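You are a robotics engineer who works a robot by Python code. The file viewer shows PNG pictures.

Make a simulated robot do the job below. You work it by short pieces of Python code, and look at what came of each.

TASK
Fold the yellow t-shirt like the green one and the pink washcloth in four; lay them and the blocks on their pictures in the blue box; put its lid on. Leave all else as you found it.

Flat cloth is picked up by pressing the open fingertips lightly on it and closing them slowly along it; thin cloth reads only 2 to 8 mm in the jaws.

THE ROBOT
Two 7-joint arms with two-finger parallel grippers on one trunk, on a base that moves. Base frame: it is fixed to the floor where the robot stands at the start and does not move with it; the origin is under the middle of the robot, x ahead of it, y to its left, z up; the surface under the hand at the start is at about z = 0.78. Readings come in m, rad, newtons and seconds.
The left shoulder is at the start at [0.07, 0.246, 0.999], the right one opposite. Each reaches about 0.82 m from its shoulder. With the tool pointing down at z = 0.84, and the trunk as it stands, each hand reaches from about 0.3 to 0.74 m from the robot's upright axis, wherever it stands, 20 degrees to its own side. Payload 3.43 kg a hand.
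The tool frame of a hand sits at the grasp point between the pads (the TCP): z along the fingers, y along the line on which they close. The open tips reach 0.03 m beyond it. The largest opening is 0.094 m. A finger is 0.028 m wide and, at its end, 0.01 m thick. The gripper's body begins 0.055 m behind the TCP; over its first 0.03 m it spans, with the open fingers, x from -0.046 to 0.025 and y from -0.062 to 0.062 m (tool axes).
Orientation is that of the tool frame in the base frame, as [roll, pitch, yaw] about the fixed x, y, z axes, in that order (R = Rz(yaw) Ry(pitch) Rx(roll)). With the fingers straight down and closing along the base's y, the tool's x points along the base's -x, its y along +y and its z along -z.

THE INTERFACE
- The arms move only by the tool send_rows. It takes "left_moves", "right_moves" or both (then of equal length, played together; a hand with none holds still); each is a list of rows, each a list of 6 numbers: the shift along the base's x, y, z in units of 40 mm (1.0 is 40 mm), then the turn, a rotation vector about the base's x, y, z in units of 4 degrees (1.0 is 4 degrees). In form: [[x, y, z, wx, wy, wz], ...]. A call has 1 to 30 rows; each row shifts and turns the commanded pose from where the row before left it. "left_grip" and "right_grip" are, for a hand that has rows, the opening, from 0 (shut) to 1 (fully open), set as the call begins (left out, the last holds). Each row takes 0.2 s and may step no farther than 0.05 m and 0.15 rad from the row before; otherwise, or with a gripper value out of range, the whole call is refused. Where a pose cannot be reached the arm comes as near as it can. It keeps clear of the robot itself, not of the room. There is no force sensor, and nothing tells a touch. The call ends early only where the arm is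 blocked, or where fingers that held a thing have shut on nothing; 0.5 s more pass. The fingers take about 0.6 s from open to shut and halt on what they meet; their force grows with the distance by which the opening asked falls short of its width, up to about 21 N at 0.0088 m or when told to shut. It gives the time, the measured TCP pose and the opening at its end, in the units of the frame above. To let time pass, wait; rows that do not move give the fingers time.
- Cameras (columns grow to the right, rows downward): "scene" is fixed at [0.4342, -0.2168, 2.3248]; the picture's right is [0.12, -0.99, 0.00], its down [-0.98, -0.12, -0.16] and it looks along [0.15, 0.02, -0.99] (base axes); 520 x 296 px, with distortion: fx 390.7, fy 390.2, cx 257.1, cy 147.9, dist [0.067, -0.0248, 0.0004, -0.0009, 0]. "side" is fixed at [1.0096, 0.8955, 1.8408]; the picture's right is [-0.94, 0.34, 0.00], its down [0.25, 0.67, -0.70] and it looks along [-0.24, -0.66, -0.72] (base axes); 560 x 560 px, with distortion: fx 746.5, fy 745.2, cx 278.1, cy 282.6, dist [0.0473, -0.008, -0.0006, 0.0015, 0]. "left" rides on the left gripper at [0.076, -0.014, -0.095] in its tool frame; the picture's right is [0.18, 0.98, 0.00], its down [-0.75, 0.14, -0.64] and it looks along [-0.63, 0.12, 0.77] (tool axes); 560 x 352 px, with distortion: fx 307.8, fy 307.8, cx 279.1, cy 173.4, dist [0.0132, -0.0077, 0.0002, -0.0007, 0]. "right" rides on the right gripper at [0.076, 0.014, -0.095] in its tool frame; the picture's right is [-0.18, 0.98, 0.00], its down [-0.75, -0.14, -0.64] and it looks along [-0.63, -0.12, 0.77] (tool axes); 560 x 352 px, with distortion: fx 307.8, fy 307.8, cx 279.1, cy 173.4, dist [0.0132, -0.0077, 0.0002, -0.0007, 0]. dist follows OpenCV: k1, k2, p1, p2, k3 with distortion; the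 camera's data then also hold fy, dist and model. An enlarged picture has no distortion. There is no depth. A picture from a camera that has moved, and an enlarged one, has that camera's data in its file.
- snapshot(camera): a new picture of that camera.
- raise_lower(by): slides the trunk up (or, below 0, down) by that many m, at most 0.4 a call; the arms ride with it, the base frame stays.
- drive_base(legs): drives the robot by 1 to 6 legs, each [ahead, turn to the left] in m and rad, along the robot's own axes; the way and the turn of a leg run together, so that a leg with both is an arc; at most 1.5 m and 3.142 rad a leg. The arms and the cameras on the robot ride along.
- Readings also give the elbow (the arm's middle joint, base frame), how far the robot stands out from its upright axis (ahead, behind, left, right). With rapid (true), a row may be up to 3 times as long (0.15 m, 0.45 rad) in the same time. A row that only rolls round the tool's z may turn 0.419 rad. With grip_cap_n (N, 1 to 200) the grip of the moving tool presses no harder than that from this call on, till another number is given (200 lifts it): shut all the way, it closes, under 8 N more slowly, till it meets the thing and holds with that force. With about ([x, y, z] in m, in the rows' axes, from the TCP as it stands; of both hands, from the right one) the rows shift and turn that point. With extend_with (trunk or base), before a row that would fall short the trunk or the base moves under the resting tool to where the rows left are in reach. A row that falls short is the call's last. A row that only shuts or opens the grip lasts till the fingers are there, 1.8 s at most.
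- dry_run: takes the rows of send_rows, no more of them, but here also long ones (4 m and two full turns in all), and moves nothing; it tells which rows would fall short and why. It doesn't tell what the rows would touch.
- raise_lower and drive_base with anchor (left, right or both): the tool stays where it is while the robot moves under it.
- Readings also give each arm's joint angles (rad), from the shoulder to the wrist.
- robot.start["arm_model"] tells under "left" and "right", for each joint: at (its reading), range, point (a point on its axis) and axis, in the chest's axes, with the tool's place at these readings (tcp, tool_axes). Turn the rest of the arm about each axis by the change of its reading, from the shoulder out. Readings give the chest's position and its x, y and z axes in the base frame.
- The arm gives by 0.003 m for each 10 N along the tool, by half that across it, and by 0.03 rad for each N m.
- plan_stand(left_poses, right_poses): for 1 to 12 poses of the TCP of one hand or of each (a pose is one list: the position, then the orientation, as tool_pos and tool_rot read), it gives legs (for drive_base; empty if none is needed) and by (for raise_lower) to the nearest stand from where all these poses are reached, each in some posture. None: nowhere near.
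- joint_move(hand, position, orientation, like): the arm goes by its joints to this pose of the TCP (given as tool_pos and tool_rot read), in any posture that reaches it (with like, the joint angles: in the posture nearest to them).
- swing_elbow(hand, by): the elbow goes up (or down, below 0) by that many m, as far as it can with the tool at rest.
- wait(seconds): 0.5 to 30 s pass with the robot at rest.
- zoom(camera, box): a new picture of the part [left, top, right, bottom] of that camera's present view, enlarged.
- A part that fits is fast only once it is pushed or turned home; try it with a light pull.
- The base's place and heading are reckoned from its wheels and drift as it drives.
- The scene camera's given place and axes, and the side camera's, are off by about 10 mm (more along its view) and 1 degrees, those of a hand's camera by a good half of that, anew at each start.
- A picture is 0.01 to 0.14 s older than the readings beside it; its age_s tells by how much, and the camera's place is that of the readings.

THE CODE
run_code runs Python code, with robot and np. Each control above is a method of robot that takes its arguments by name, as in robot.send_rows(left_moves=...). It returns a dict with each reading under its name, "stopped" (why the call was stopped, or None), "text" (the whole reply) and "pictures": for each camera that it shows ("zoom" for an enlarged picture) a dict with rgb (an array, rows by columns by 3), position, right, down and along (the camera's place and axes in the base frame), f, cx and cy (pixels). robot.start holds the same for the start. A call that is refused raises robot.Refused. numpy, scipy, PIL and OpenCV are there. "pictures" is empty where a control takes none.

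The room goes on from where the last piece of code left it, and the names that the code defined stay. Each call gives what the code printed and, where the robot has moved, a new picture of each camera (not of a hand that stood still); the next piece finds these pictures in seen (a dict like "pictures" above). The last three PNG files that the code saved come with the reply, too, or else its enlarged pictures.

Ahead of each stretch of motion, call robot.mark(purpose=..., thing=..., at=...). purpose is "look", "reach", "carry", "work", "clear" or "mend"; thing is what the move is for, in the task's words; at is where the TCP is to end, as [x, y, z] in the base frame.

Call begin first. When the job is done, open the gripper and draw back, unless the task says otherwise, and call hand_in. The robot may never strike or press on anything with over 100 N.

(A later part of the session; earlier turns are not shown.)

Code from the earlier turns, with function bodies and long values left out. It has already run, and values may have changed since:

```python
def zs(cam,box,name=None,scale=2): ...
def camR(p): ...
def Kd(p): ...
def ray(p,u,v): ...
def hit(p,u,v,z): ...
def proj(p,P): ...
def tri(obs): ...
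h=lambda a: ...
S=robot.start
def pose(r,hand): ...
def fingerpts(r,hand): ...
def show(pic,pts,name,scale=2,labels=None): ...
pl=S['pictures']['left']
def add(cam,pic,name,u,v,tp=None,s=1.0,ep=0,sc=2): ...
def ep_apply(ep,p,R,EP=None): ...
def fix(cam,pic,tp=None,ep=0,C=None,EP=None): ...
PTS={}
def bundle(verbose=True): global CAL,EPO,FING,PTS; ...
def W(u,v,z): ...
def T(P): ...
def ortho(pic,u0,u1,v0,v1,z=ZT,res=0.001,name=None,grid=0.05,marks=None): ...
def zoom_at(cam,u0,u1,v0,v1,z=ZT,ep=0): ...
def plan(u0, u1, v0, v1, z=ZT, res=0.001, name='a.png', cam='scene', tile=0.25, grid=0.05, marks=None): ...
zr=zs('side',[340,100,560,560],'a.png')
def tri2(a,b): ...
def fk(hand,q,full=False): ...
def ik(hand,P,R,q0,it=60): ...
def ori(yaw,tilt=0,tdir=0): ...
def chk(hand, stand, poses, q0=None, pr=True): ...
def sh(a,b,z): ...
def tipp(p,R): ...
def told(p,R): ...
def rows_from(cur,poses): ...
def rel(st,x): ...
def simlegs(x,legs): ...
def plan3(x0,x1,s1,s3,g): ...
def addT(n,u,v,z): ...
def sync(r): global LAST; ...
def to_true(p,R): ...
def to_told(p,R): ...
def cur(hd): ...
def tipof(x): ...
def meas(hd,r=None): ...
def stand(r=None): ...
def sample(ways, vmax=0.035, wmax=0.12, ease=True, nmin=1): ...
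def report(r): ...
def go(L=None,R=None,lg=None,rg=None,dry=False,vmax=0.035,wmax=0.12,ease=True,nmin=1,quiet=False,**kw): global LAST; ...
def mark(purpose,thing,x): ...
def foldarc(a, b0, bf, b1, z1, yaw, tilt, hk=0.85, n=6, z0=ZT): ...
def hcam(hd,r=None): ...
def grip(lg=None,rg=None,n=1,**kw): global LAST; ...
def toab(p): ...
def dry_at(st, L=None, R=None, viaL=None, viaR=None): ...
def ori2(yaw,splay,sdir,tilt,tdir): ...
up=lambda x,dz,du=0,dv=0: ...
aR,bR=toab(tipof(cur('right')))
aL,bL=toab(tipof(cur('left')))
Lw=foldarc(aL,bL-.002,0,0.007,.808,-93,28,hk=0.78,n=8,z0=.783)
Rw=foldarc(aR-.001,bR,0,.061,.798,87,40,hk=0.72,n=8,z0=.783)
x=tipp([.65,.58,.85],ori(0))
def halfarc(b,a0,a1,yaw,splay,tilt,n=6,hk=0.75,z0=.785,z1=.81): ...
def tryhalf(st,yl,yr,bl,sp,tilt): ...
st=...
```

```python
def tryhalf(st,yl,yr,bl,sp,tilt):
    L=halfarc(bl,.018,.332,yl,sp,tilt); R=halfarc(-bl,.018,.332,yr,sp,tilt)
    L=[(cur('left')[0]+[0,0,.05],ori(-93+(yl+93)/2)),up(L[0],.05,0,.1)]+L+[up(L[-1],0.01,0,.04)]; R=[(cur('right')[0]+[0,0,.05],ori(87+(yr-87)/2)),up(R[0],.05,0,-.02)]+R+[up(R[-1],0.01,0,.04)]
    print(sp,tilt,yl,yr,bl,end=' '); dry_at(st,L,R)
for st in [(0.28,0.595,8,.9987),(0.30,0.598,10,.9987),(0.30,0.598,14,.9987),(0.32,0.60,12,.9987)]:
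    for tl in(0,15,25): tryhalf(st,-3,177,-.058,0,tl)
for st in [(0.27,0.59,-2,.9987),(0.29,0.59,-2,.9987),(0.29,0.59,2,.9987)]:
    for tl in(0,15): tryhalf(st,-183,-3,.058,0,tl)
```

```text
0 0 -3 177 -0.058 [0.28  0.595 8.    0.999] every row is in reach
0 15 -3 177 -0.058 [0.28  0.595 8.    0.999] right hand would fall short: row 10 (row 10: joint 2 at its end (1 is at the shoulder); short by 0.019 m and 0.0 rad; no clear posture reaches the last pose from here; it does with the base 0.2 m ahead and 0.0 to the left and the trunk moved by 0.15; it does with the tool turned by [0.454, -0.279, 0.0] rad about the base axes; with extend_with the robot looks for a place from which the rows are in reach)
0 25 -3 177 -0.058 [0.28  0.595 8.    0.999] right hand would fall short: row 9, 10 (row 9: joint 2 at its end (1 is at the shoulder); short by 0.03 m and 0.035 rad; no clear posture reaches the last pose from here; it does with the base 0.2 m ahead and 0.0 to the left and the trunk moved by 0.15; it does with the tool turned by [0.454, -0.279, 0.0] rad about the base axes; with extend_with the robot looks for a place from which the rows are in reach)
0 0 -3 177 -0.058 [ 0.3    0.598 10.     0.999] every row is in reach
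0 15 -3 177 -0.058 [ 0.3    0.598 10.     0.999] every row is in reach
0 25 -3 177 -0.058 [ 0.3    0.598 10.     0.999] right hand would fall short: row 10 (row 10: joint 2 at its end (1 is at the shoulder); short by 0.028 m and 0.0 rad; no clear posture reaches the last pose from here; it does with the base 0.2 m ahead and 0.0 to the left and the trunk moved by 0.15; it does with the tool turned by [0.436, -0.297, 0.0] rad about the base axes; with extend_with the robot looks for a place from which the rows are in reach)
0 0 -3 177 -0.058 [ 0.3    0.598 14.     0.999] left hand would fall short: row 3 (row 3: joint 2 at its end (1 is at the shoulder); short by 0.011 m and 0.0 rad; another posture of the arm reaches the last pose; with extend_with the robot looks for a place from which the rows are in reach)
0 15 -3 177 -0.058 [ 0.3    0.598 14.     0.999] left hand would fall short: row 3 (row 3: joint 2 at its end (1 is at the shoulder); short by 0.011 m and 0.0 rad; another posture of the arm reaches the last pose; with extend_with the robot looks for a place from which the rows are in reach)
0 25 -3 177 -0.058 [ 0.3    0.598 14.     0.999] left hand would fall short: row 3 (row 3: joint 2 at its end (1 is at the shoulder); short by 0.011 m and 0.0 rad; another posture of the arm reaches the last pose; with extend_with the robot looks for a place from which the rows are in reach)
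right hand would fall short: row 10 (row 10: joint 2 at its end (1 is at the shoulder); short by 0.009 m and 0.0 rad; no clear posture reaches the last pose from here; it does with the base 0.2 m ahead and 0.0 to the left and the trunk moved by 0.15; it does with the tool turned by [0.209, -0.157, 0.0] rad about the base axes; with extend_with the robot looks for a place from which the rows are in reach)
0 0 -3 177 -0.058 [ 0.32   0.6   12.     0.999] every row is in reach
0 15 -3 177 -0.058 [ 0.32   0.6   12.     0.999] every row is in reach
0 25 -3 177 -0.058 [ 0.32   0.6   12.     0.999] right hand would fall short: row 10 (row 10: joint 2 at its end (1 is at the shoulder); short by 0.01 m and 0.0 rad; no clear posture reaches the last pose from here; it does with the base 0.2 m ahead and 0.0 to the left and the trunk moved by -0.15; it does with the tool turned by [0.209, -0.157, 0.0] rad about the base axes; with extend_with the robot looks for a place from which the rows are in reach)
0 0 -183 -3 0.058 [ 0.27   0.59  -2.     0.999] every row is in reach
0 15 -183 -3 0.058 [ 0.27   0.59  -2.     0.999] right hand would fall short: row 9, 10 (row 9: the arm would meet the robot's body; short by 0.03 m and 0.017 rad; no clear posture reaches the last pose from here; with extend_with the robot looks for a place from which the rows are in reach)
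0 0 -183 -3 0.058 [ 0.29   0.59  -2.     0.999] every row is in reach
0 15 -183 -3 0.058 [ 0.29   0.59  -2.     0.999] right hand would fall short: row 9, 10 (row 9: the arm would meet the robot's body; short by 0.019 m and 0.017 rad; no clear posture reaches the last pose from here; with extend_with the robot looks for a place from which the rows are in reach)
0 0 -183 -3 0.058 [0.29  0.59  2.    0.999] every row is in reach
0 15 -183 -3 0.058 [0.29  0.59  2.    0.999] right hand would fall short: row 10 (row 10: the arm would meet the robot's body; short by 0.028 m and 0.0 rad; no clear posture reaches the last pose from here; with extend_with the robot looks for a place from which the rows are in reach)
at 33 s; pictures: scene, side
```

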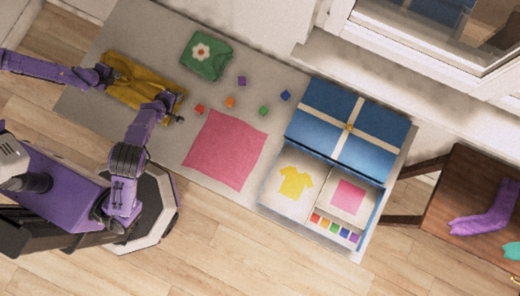

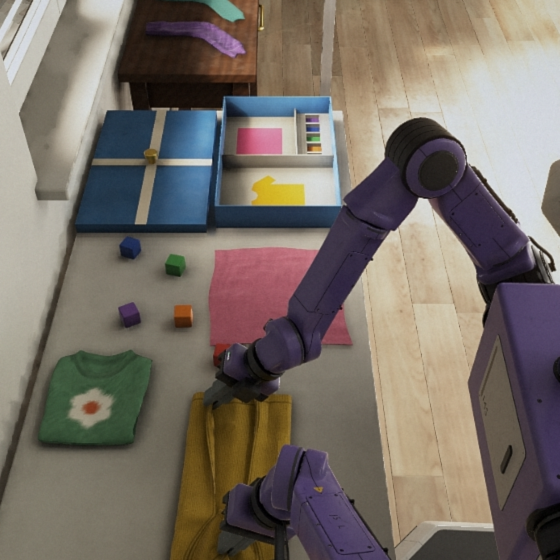

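```python
q=fix('left',pl)
for u,v in[(756,168),(738,188),(775,180)]: print('leg foot',T(hit(q,u/2,v/2,0)).round(3))
q=fix('side',zr); q2=fix('scene',S['pictures']['scene'])
for u,v in[(762,735),(848,880),(1050,955),(818,605),(985,553)]: print([hit(q,u/2,v/2,z).round(3)[:2] for z in(0.16,0.2,0.24)])
for u,v in[(162,268),(196,239),(232,245),(254,272)]: print([hit(q2,u,v,z).round(3)[:2] for z in(0.2,)])
```

```text
leg foot [0.505 0.81  0.   ]
leg foot [0.551 0.808 0.   ]
leg foot [0.506 0.855 0.   ]
[array([ 0.25 , -0.106]), array([ 0.268, -0.082]), array([ 0.286, -0.058])]
[array([0.248, 0.091]), array([0.266, 0.11 ]), array([0.284, 0.129])]
[array([0.096, 0.236]), array([0.118, 0.251]), array([0.139, 0.267])]
[array([ 0.102, -0.253]), array([ 0.123, -0.226]), array([ 0.145, -0.199])]
[array([-0.131, -0.26 ]), array([-0.104, -0.232]), array([-0.077, -0.205])]
[array([0.09 , 0.246])]
[array([0.257, 0.094])]
[array([ 0.25, -0.1 ])]
[array([ 0.129, -0.233])]
at 33 s; pictures: none, as the robot has not moved
```

```python
x=tipp(sh(aR-.001,.052,.796),ori(87,40,-3)); r=go(R=[x],quiet=True)
Lw=[tipp(sh(aL,-0.028,.822),ori(-93,25,-3)),tipp([.665,.65,.88],ori(-130))]
Rw=[tipp(sh(aR,0.02,.809),ori(87,38,-3)),tipp([.61,.39,.87],ori(50))]
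go(L=Lw,R=Rw,dry=True)
mark('clear','yellow t-shirt',Rw[-1])
r=go(L=Lw,R=Rw,lg=0.02,rg=0.02,vmax=0.022,wmax=0.11)
o=plan(0.45,1.0,0.35,0.90,z=0.787,res=0.00055,name='a.png',tile=0.28,marks=[sh(a,.083,0) for a in(0,.1,.2,.3,.38)])
zs('side',[120,340,340,560],'b.png');
```

```text
11 rows: every row is in reach
left tip [0.6647 0.6498 0.8803] err mm [-0.4 -0.2  0.3] rot err 0.1 w 0.0197 q [ 2.25  0.51  1.12  1.84 -0.54 -1.62 -0.61]
right tip [0.6102 0.3897 0.8696] err mm [ 0.3 -0.2 -0.4] rot err 0.3 w 0.0203 q [ 2.88  0.46  0.42  2.15 -0.3  -1.19  0.11]
t 36.7 chest z 0.9989 stopped: None
at 37 s; pictures: scene, right, left, side, a.png, b.png
```

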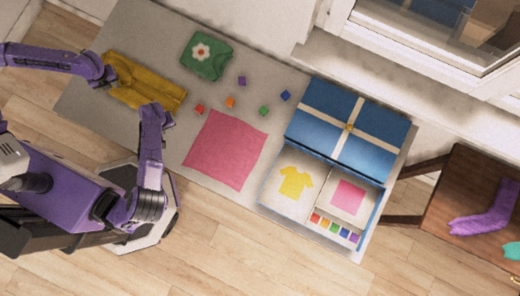

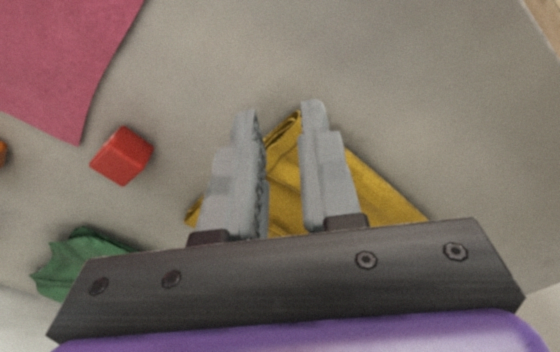

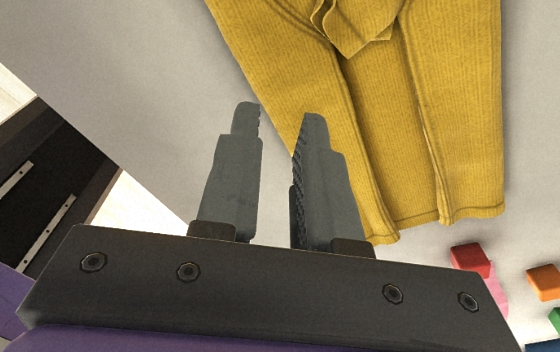

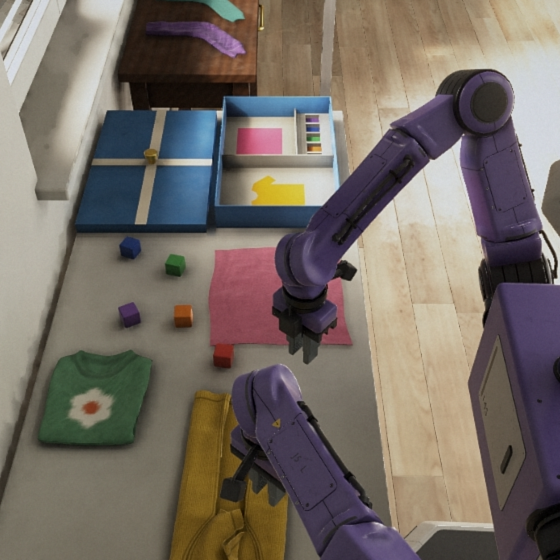

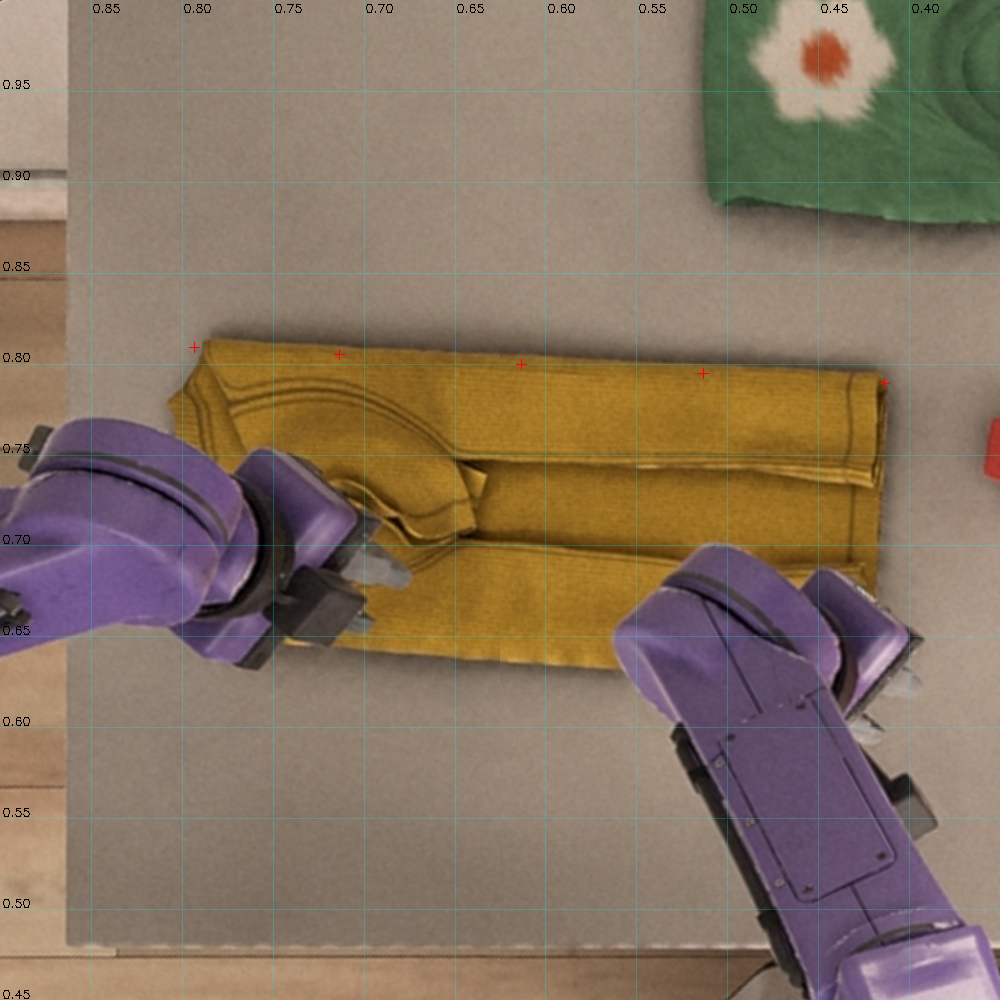

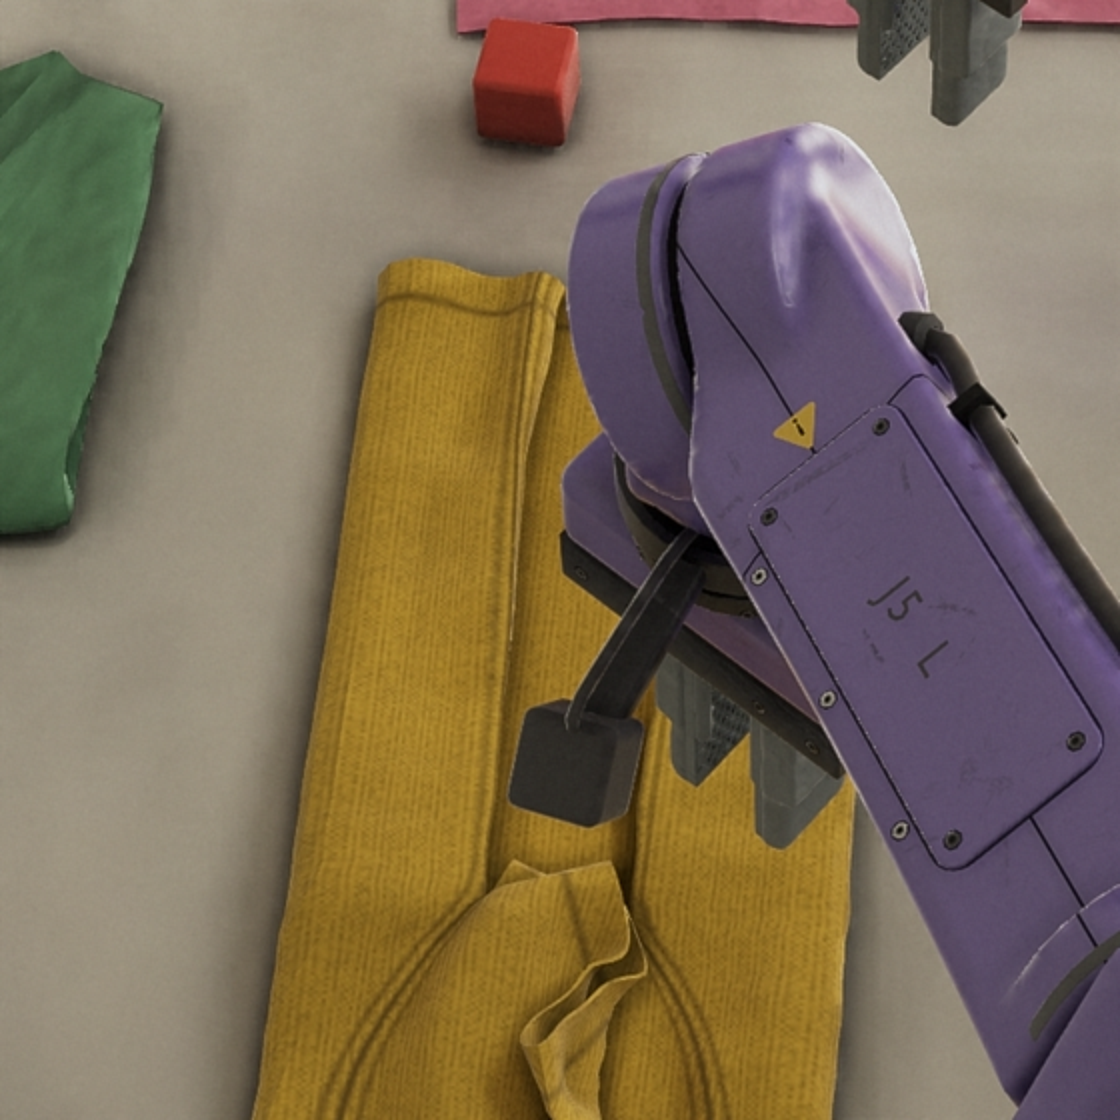

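```python
mark('reach','yellow t-shirt',tipp(sh(.016,-.057,.783),ori(-3)))
r=robot.drive_base(legs=[[0.065,0.0]]); sync(r); report(r); print(stand())
zc1=zs('side',[170,470,260,560],'a.png'); zc2=zs('scene',[85,45,175,100],'b.png'); 
pL=hcam('left'); pR=hcam('right'); show(pR,[PTS['pinkFL'],PTS['redT'],PTS['flower'],PTS['greenT']],'c.png')
```

```text
left tip [0.7314 0.6469 0.8808] err mm [0. 0. 0.] rot err 0.0 w 0.0197 q [ 2.25  0.51  1.12  1.84 -0.54 -1.62 -0.61]
right tip [0.6766 0.3869 0.87  ] err mm [0. 0. 0.] rot err 0.0 w 0.0203 q [ 2.88  0.46  0.41  2.15 -0.3  -1.18  0.11]
t 38.3 chest z 0.9989 stopped: None
(np.float64(0.28136093822087066), np.float64(0.5903392152420819), np.float64(-2.360883044182656), 0.9989)
at 38 s; pictures: scene, right, left, side, a.png, b.png, c.png
```

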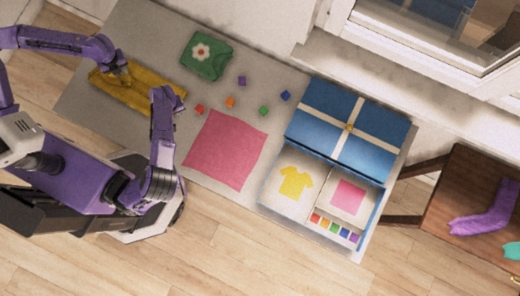

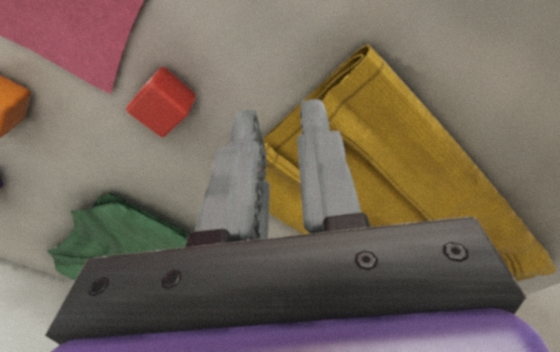

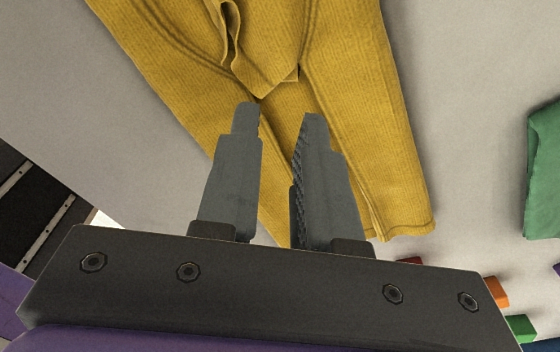

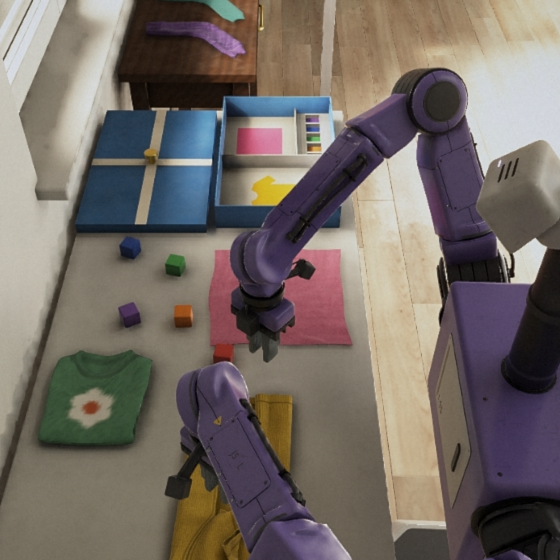

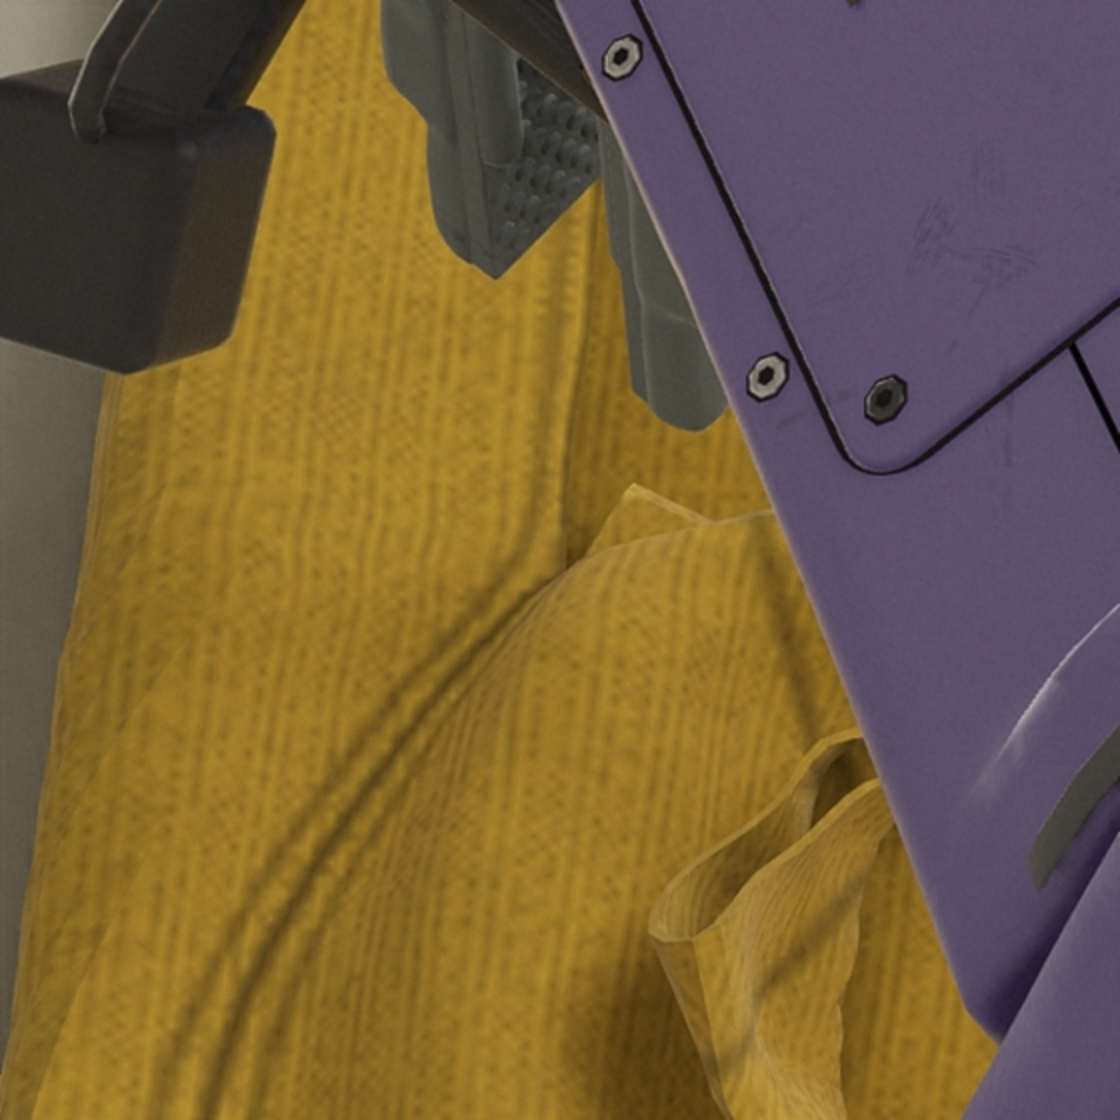

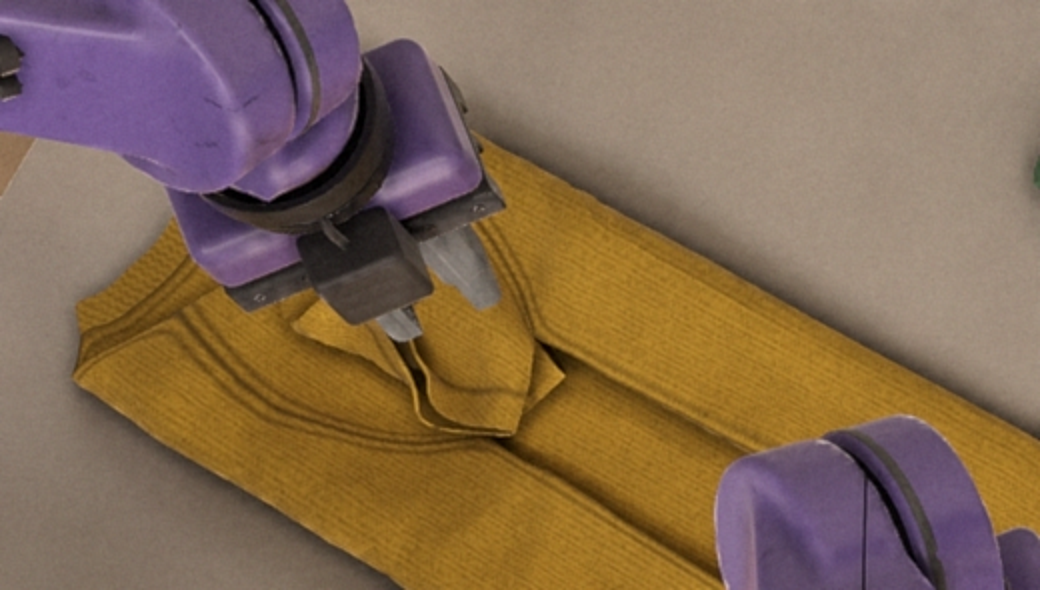

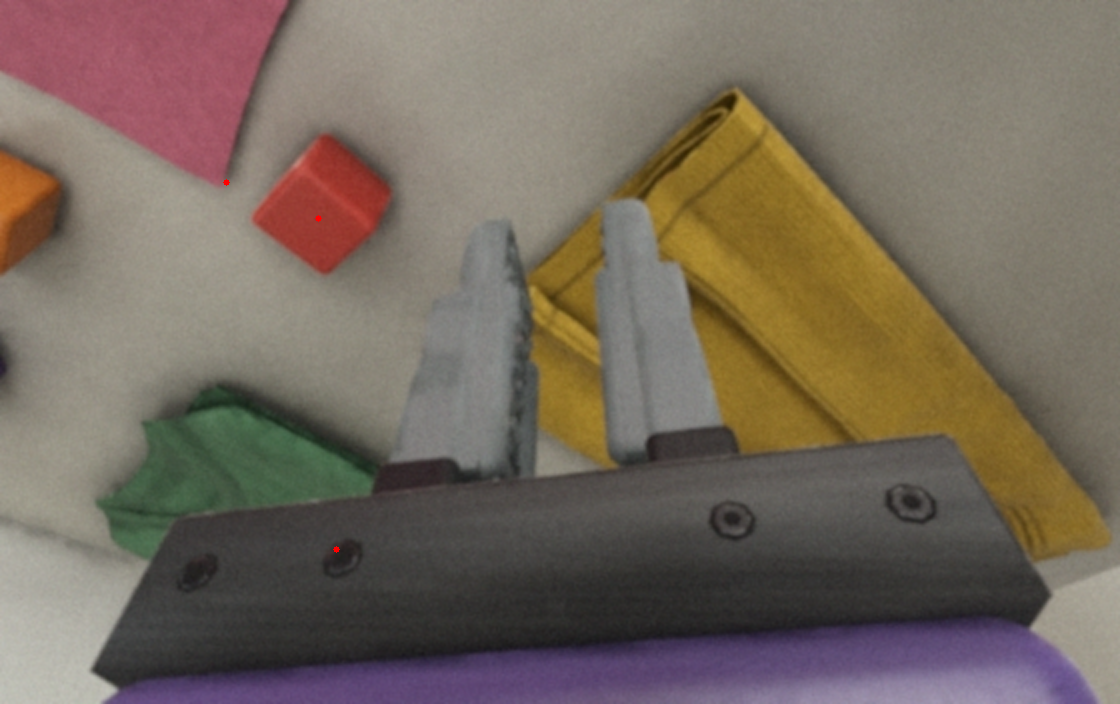

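```python
zc3=zs('left',[160,0,360,126],'a.png')
s1=fix('side',zc1); s2=fix('scene',zc2); s3=fix('left',zc3,ep=1)
print(T(tri([(s1,h(633),h(485)),(s2,h(564),h(376))])[0]))
for z in(.79,.80,.81,.82,.83):
    P=hit(s1,h(655),h(925),z); print(z,T(P).round(3),(proj(s2,P)*2).round(),(proj(s3,P)*2).round())
for z in(.79,.80,.81,.82,.83):
    P=hit(s1,h(850),h(735),z); print(z,T(P).round(3),(proj(s2,P)*2).round(),(proj(s3,P)*2).round())
print([T(hit(pR,u/2,v/2,.785)).round(4) for u,v in[(738,89),(530,275)]])
```

```text
[0.73817357 0.63012505 0.79219398]
0.79 [0.733 0.685 0.79 ] [[435. 326.]] [[492.  65.]]
0.8 [0.733 0.69  0.8  ] [[414. 314.]] [[457.  49.]]
0.81 [0.732 0.695 0.81 ] [[394. 301.]] [[417.  31.]]
0.82 [0.731 0.699 0.82 ] [[373. 288.]] [[372.  12.]]
0.83 [0.731 0.704 0.83 ] [[351. 275.]] [[321. -11.]]
0.79 [0.711 0.661 0.79 ] [[460. 402.]] [[446. 339.]]
0.8 [0.711 0.666 0.8  ] [[439. 389.]] [[412. 336.]]
0.81 [0.71  0.671 0.81 ] [[419. 376.]] [[374. 332.]]
0.82 [0.71  0.676 0.82 ] [[397. 363.]] [[332. 328.]]
0.83 [0.709 0.681 0.83 ] [[376. 350.]] [[285. 323.]]
[array([0.6288, 0.4237, 0.785 ]), array([0.7336, 0.4154, 0.785 ])]
at 38 s; pictures: a.png
```

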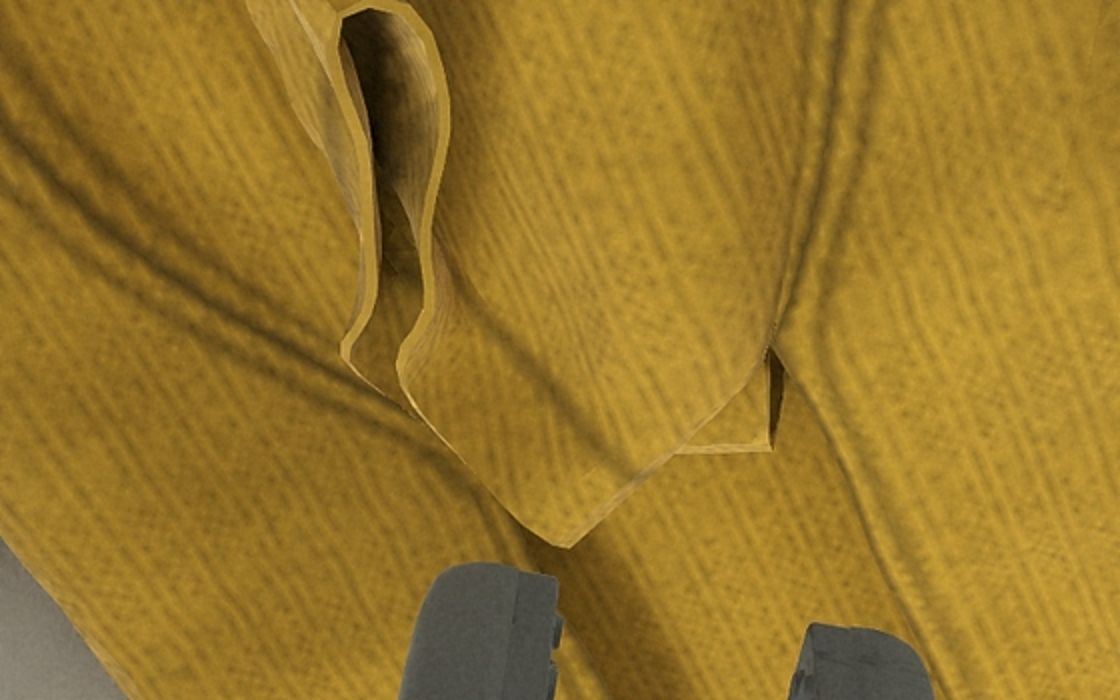

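```python
Lw=[tipp([.772,.70,.835],ori(-172)),tipp([.762,.705,.808],ori(-183)),tipp([.72,.707,.806],ori(-183)),tipp([.672,.71,.802],ori(-183)),tipp([.675,.68,.84],ori(-183)),tipp([.76,.50,.85],ori(-183))]
c=cur('right'); Rh=tipp([.652,.43,.84],ori(-3)); Rm=tipp([.665,.40,.86],ori(10))
Rw=[Rm,tipp([.66,.41,.855],ori(0)),tipp([.657,.416,.85],ori(-3)),tipp([.655,.42,.848],ori(-3)),tipp([.653,.425,.845],ori(-3)),Rh]
go(L=Lw,R=Rw,dry=True,vmax=0.022)
mark('work','yellow t-shirt',Lw[3])
r=go(L=Lw,R=Rw,vmax=0.024,wmax=0.13)
o=plan(0.55,0.9,0.38,0.86,z=0.79,res=0.00045,name='a.png',tile=0.25)
zs('side',[150,440,310,560],'b.png');
```

```text
25 rows: every row is in reach
left tip [0.76   0.4998 0.8491] err mm [ 0.2 -0.3 -0.9] rot err 0.5 w 0.0197 q [ 1.94  0.05  1.33  1.35 -0.61 -1.76 -1.39]
right tip [0.6525 0.4296 0.8395] err mm [ 0.6 -0.5 -0.5] rot err 0.2 w 0.0203 q [ 2.94  0.13  0.38  2.24 -0.04 -0.92  0.81]
t 43.3 chest z 0.9988 stopped: None
at 43 s; pictures: scene, right, left, side, a.png, b.png
```

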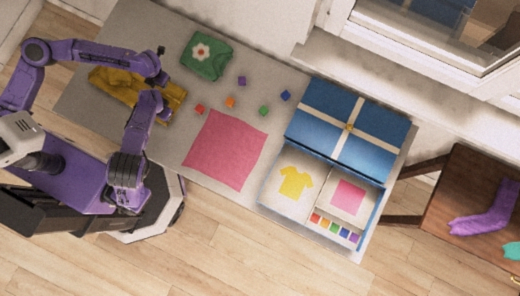

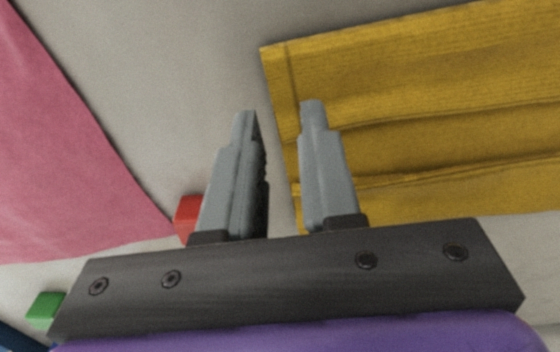

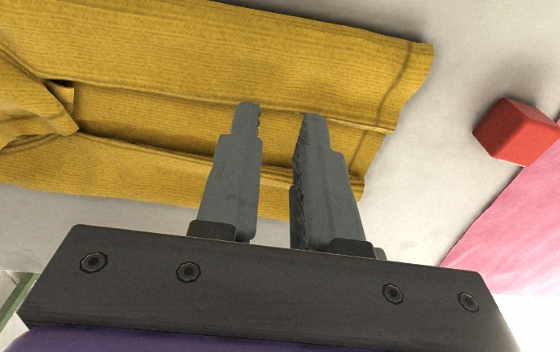

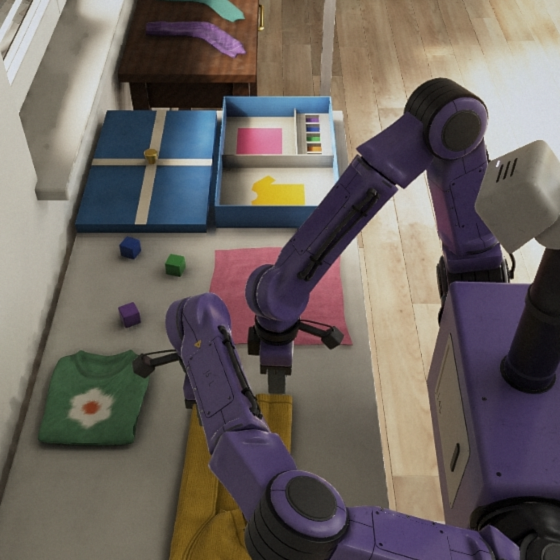

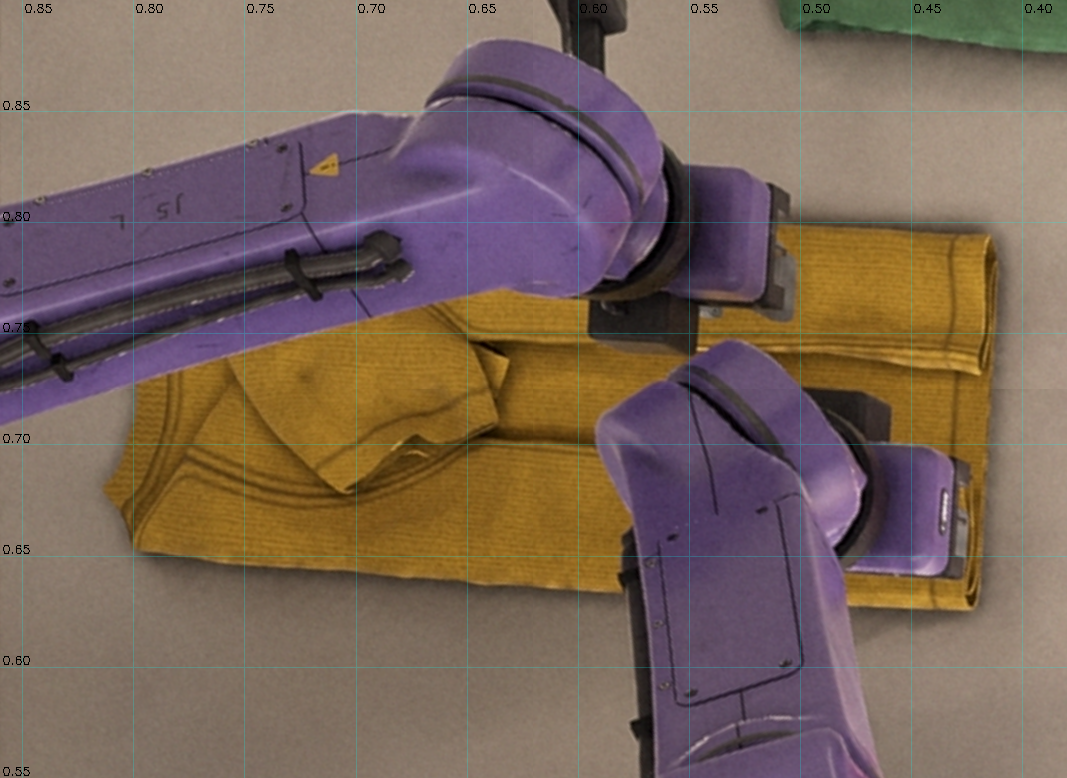

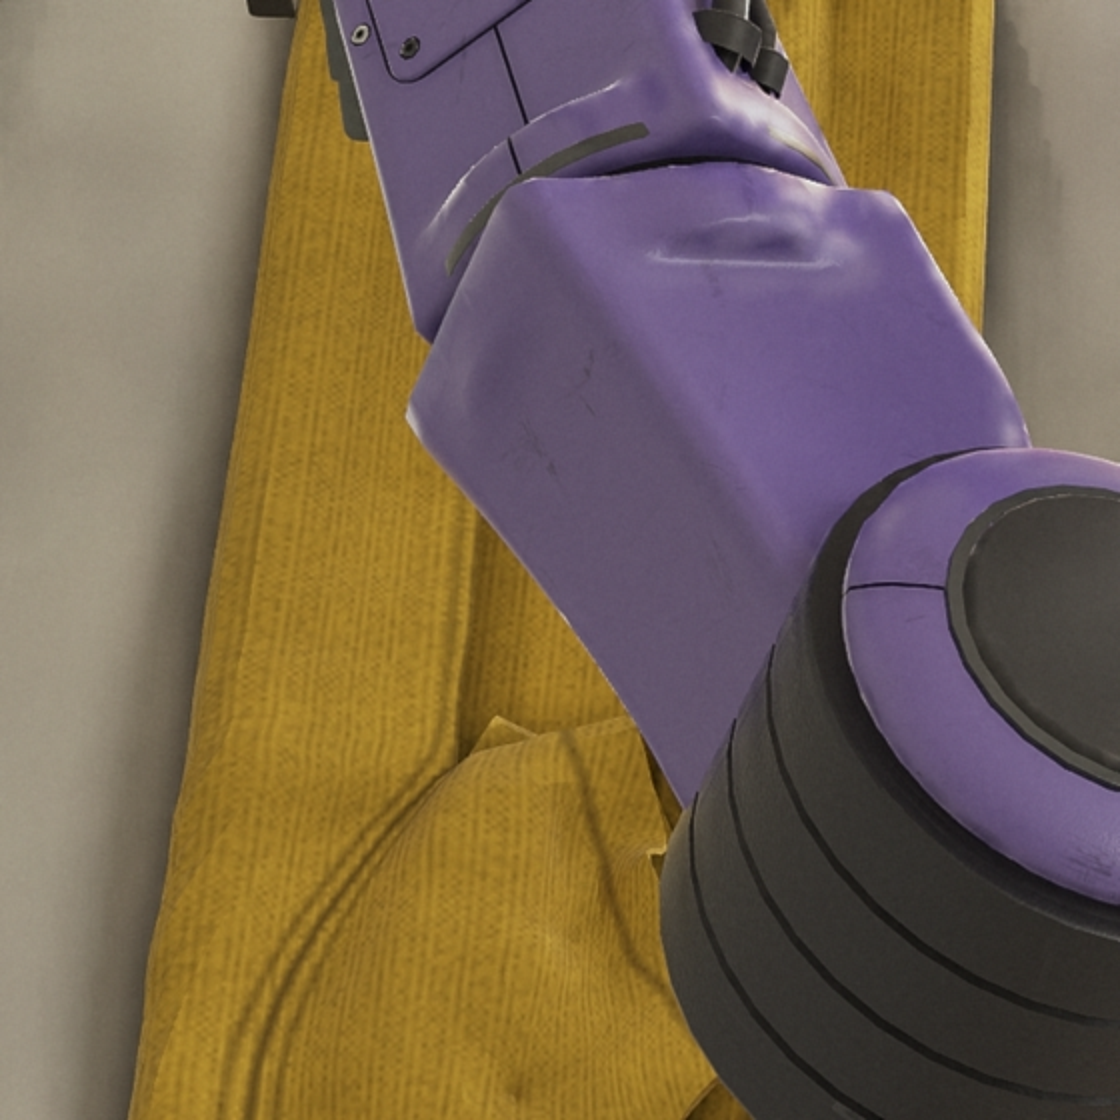

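```python
Lg=tipp([.7715,.4425,.783],ori(-183)); Rg=tipp([.6535,.449,.783],ori(-3))
go(L=[up(Lg,.025,0,.003),Lg],R=[up(Rg,.025,0,-.002),Rg],dry=True,vmax=0.018)
mark('reach','yellow t-shirt',Rg)
r=go(L=[up(Lg,.025,0,.003),Lg],R=[up(Rg,.025,0,-.002),Rg],lg=0.04,rg=0.04,vmax=0.018)
```

```text
7 rows: every row is in reach
left tip [0.7717 0.4426 0.785 ] err mm [0.2 0.2 2. ] rot err 0.3 w 0.0397 q [ 1.79 -0.17  1.29  1.08 -0.72 -1.67 -1.47]
right tip [0.6544 0.4488 0.7851] err mm [ 0.8 -0.2  2.1] rot err 0.1 w 0.0405 q [ 2.79  0.03  0.4   2.22 -0.09 -0.71  0.8 ]
t 45.1 chest z 0.9993 stopped: None
at 45 s; pictures: scene, right, left, side
```

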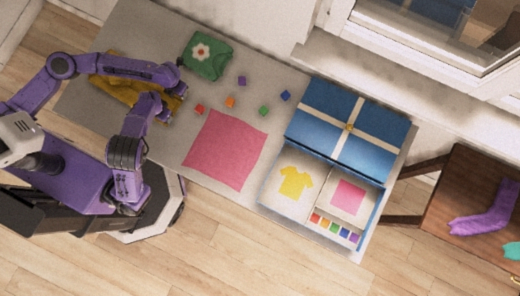

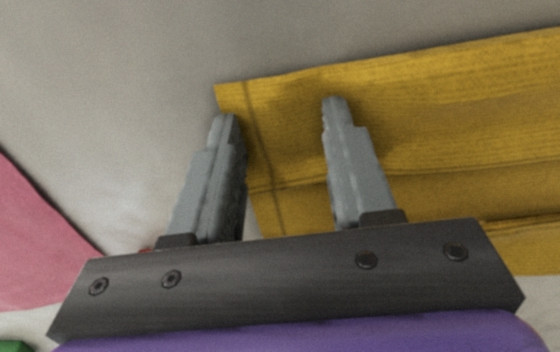

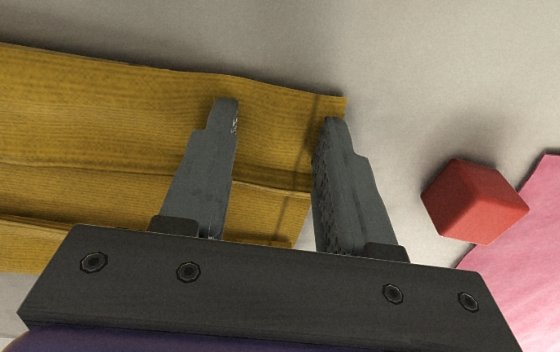

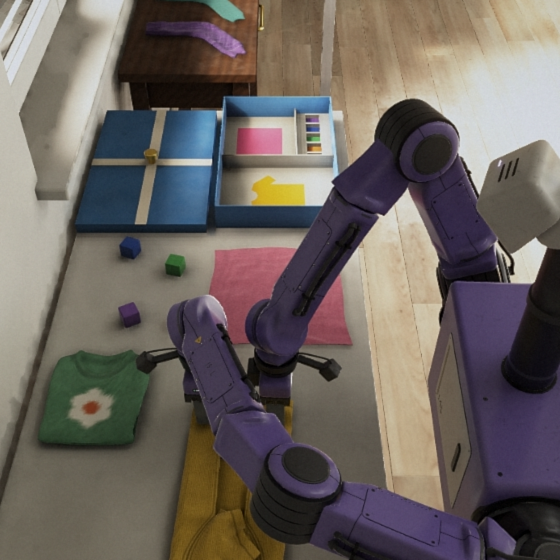

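```python
r=grip(0,0,grip_cap_n=7.5)
o=plan(0.55,0.9,0.38,0.86,z=0.785,res=0.00045,name='a.png',tile=0.25)
zs('right',[170,40,400,230],'b.png'); zs('left',[150,40,400,240],'c.png');
```

```text
left tip [0.7714 0.4427 0.7852] err mm [-0.2  0.2  2.2] rot err 0.2 w 0.0081 q [ 1.8  -0.17  1.28  1.08 -0.71 -1.67 -1.46]
right tip [0.6543 0.4502 0.7853] err mm [0.7 1.1 2.3] rot err 0.2 w 0.0116 q [ 2.79  0.02  0.41  2.23 -0.09 -0.71  0.8 ]
t 48.6 chest z 0.999 stopped: None
at 49 s; pictures: scene, right, left, side, a.png, b.png, c.png
```

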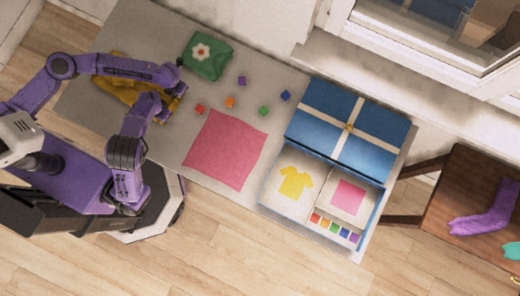

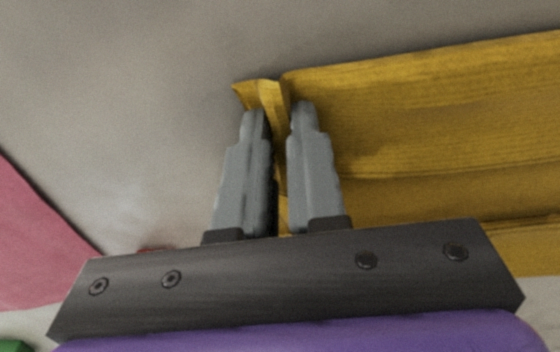

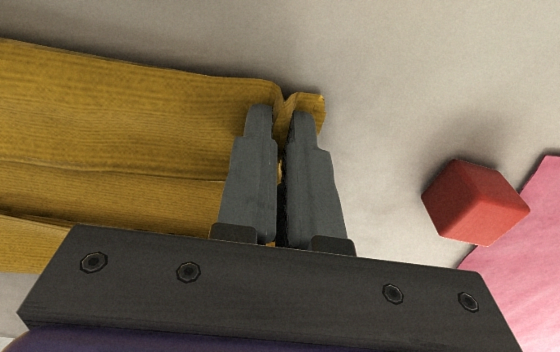

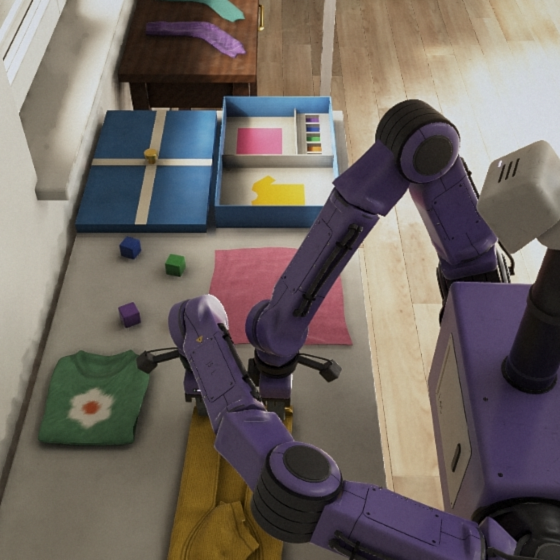

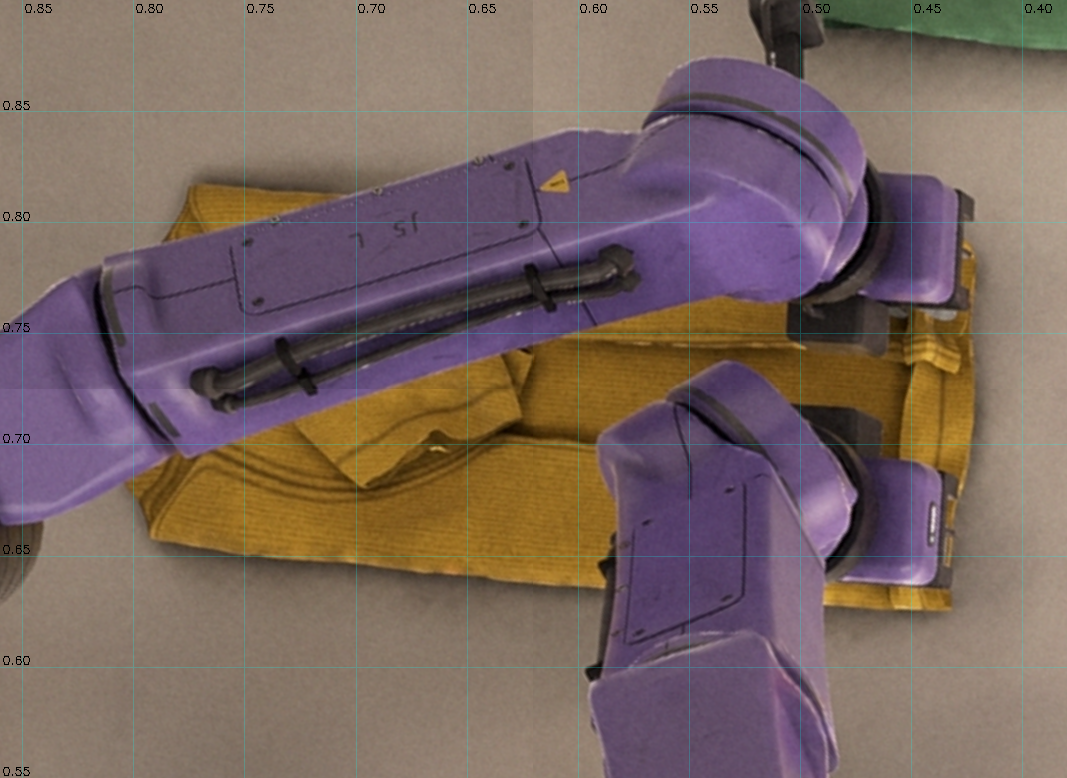

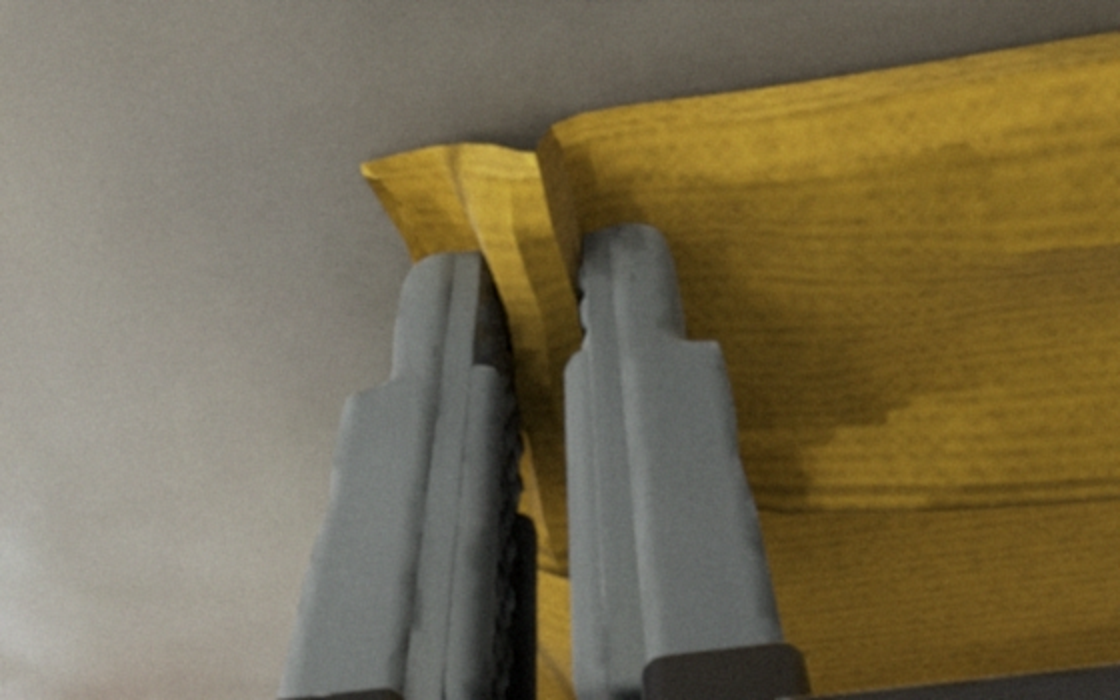

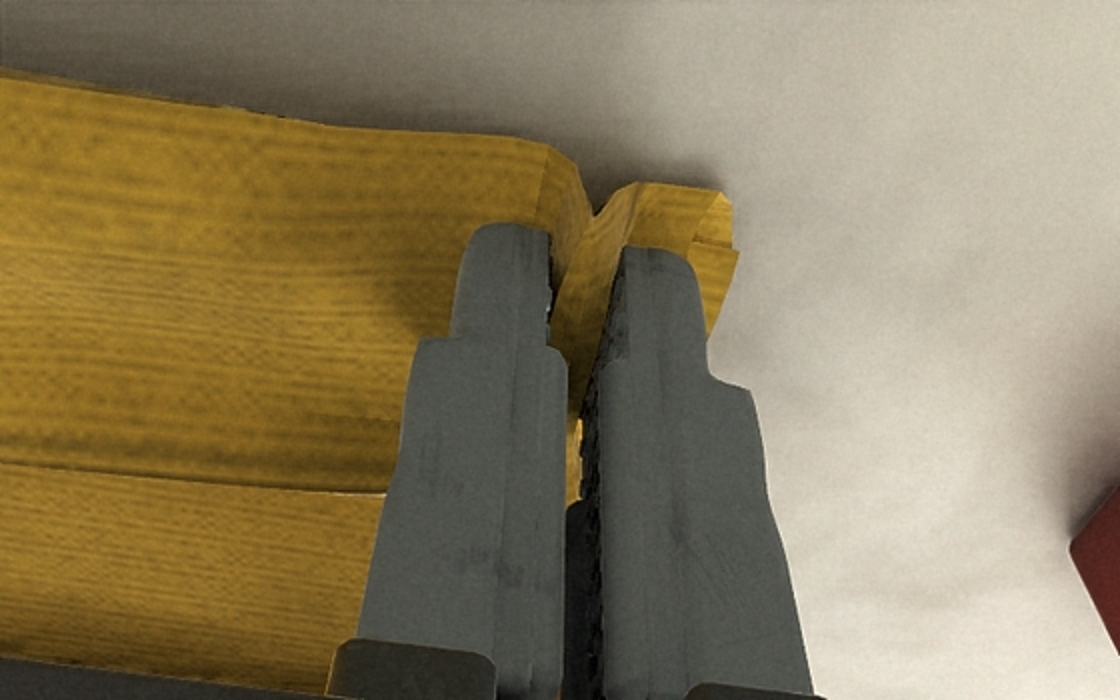

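```python
def arc(p0,p1,Rf,hk=0.8,n=8):
    p0=np.array(p0,float);p1=np.array(p1,float); rr=np.linalg.norm((p1-p0)[:2])/2; out=[]
    for k in range(1,n+1):
        th=np.pi*k/n; f=k/n; s=(1-np.cos(th))/2
        out.append(tipp(np.r_[p0[:2]+s*(p1-p0)[:2],p0[2]+(p1[2]-p0[2])*f+hk*rr*np.sin(th)],Rf(f)))
    return out
Lw=arc([.7715,.4425,.785],[.7922,.737,.812],lambda f:ori(-183-2*f),hk=.78); Rw=arc([.6535,.449,.785],[.6745,.746,.812],lambda f:ori(-3-2*f),hk=.78)
go(L=Lw+[up(Lw[-1],0.0,.003,.04)],R=Rw+[up(Rw[-1],0,.003,.04)],dry=True,vmax=0.025)
```

```text
20 rows: every row is in reach
at 49 s; pictures: scene, side
```

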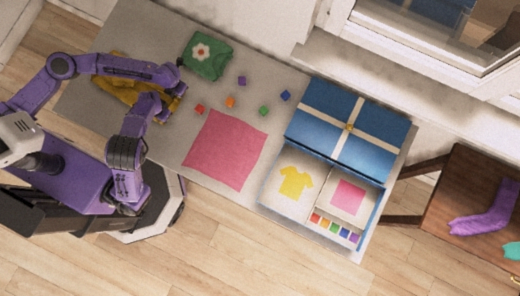

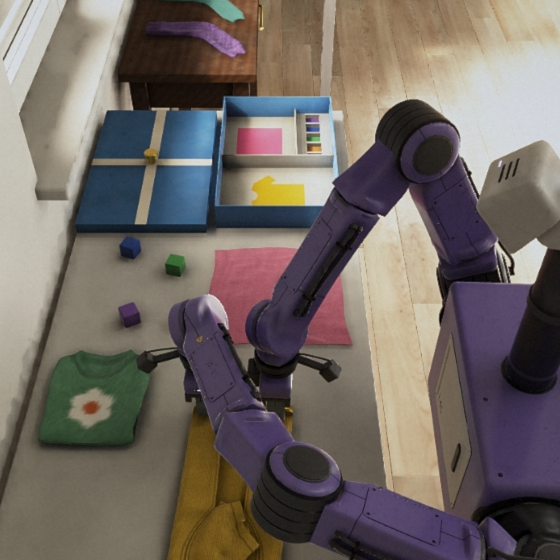

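```python
mark('work','yellow t-shirt',Rw[-1])
r=go(L=Lw,R=Rw,vmax=0.025,grip_cap_n=200)
o=plan(0.55,0.9,0.45,0.86,z=0.79,res=0.00045,name='a.png',tile=0.25)
zs('side',[150,420,310,560],'b.png');
```

```text
left tip [0.7927 0.7375 0.8113] err mm [ 0.6  0.3 -0.7] rot err 0.5 w 0.0065 q [ 1.87  0.76  1.3   1.76 -0.82 -1.78 -1.67]
right tip [0.6758 0.7457 0.8111] err mm [ 1.2 -0.3 -0.9] rot err 0.4 w 0.0081 q [ 2.11 -0.28  1.18  1.34 -0.49 -1.45  1.86]
t 55.0 chest z 0.9983 stopped: None
at 56 s; pictures: scene, right, left, side, a.png, b.png
```

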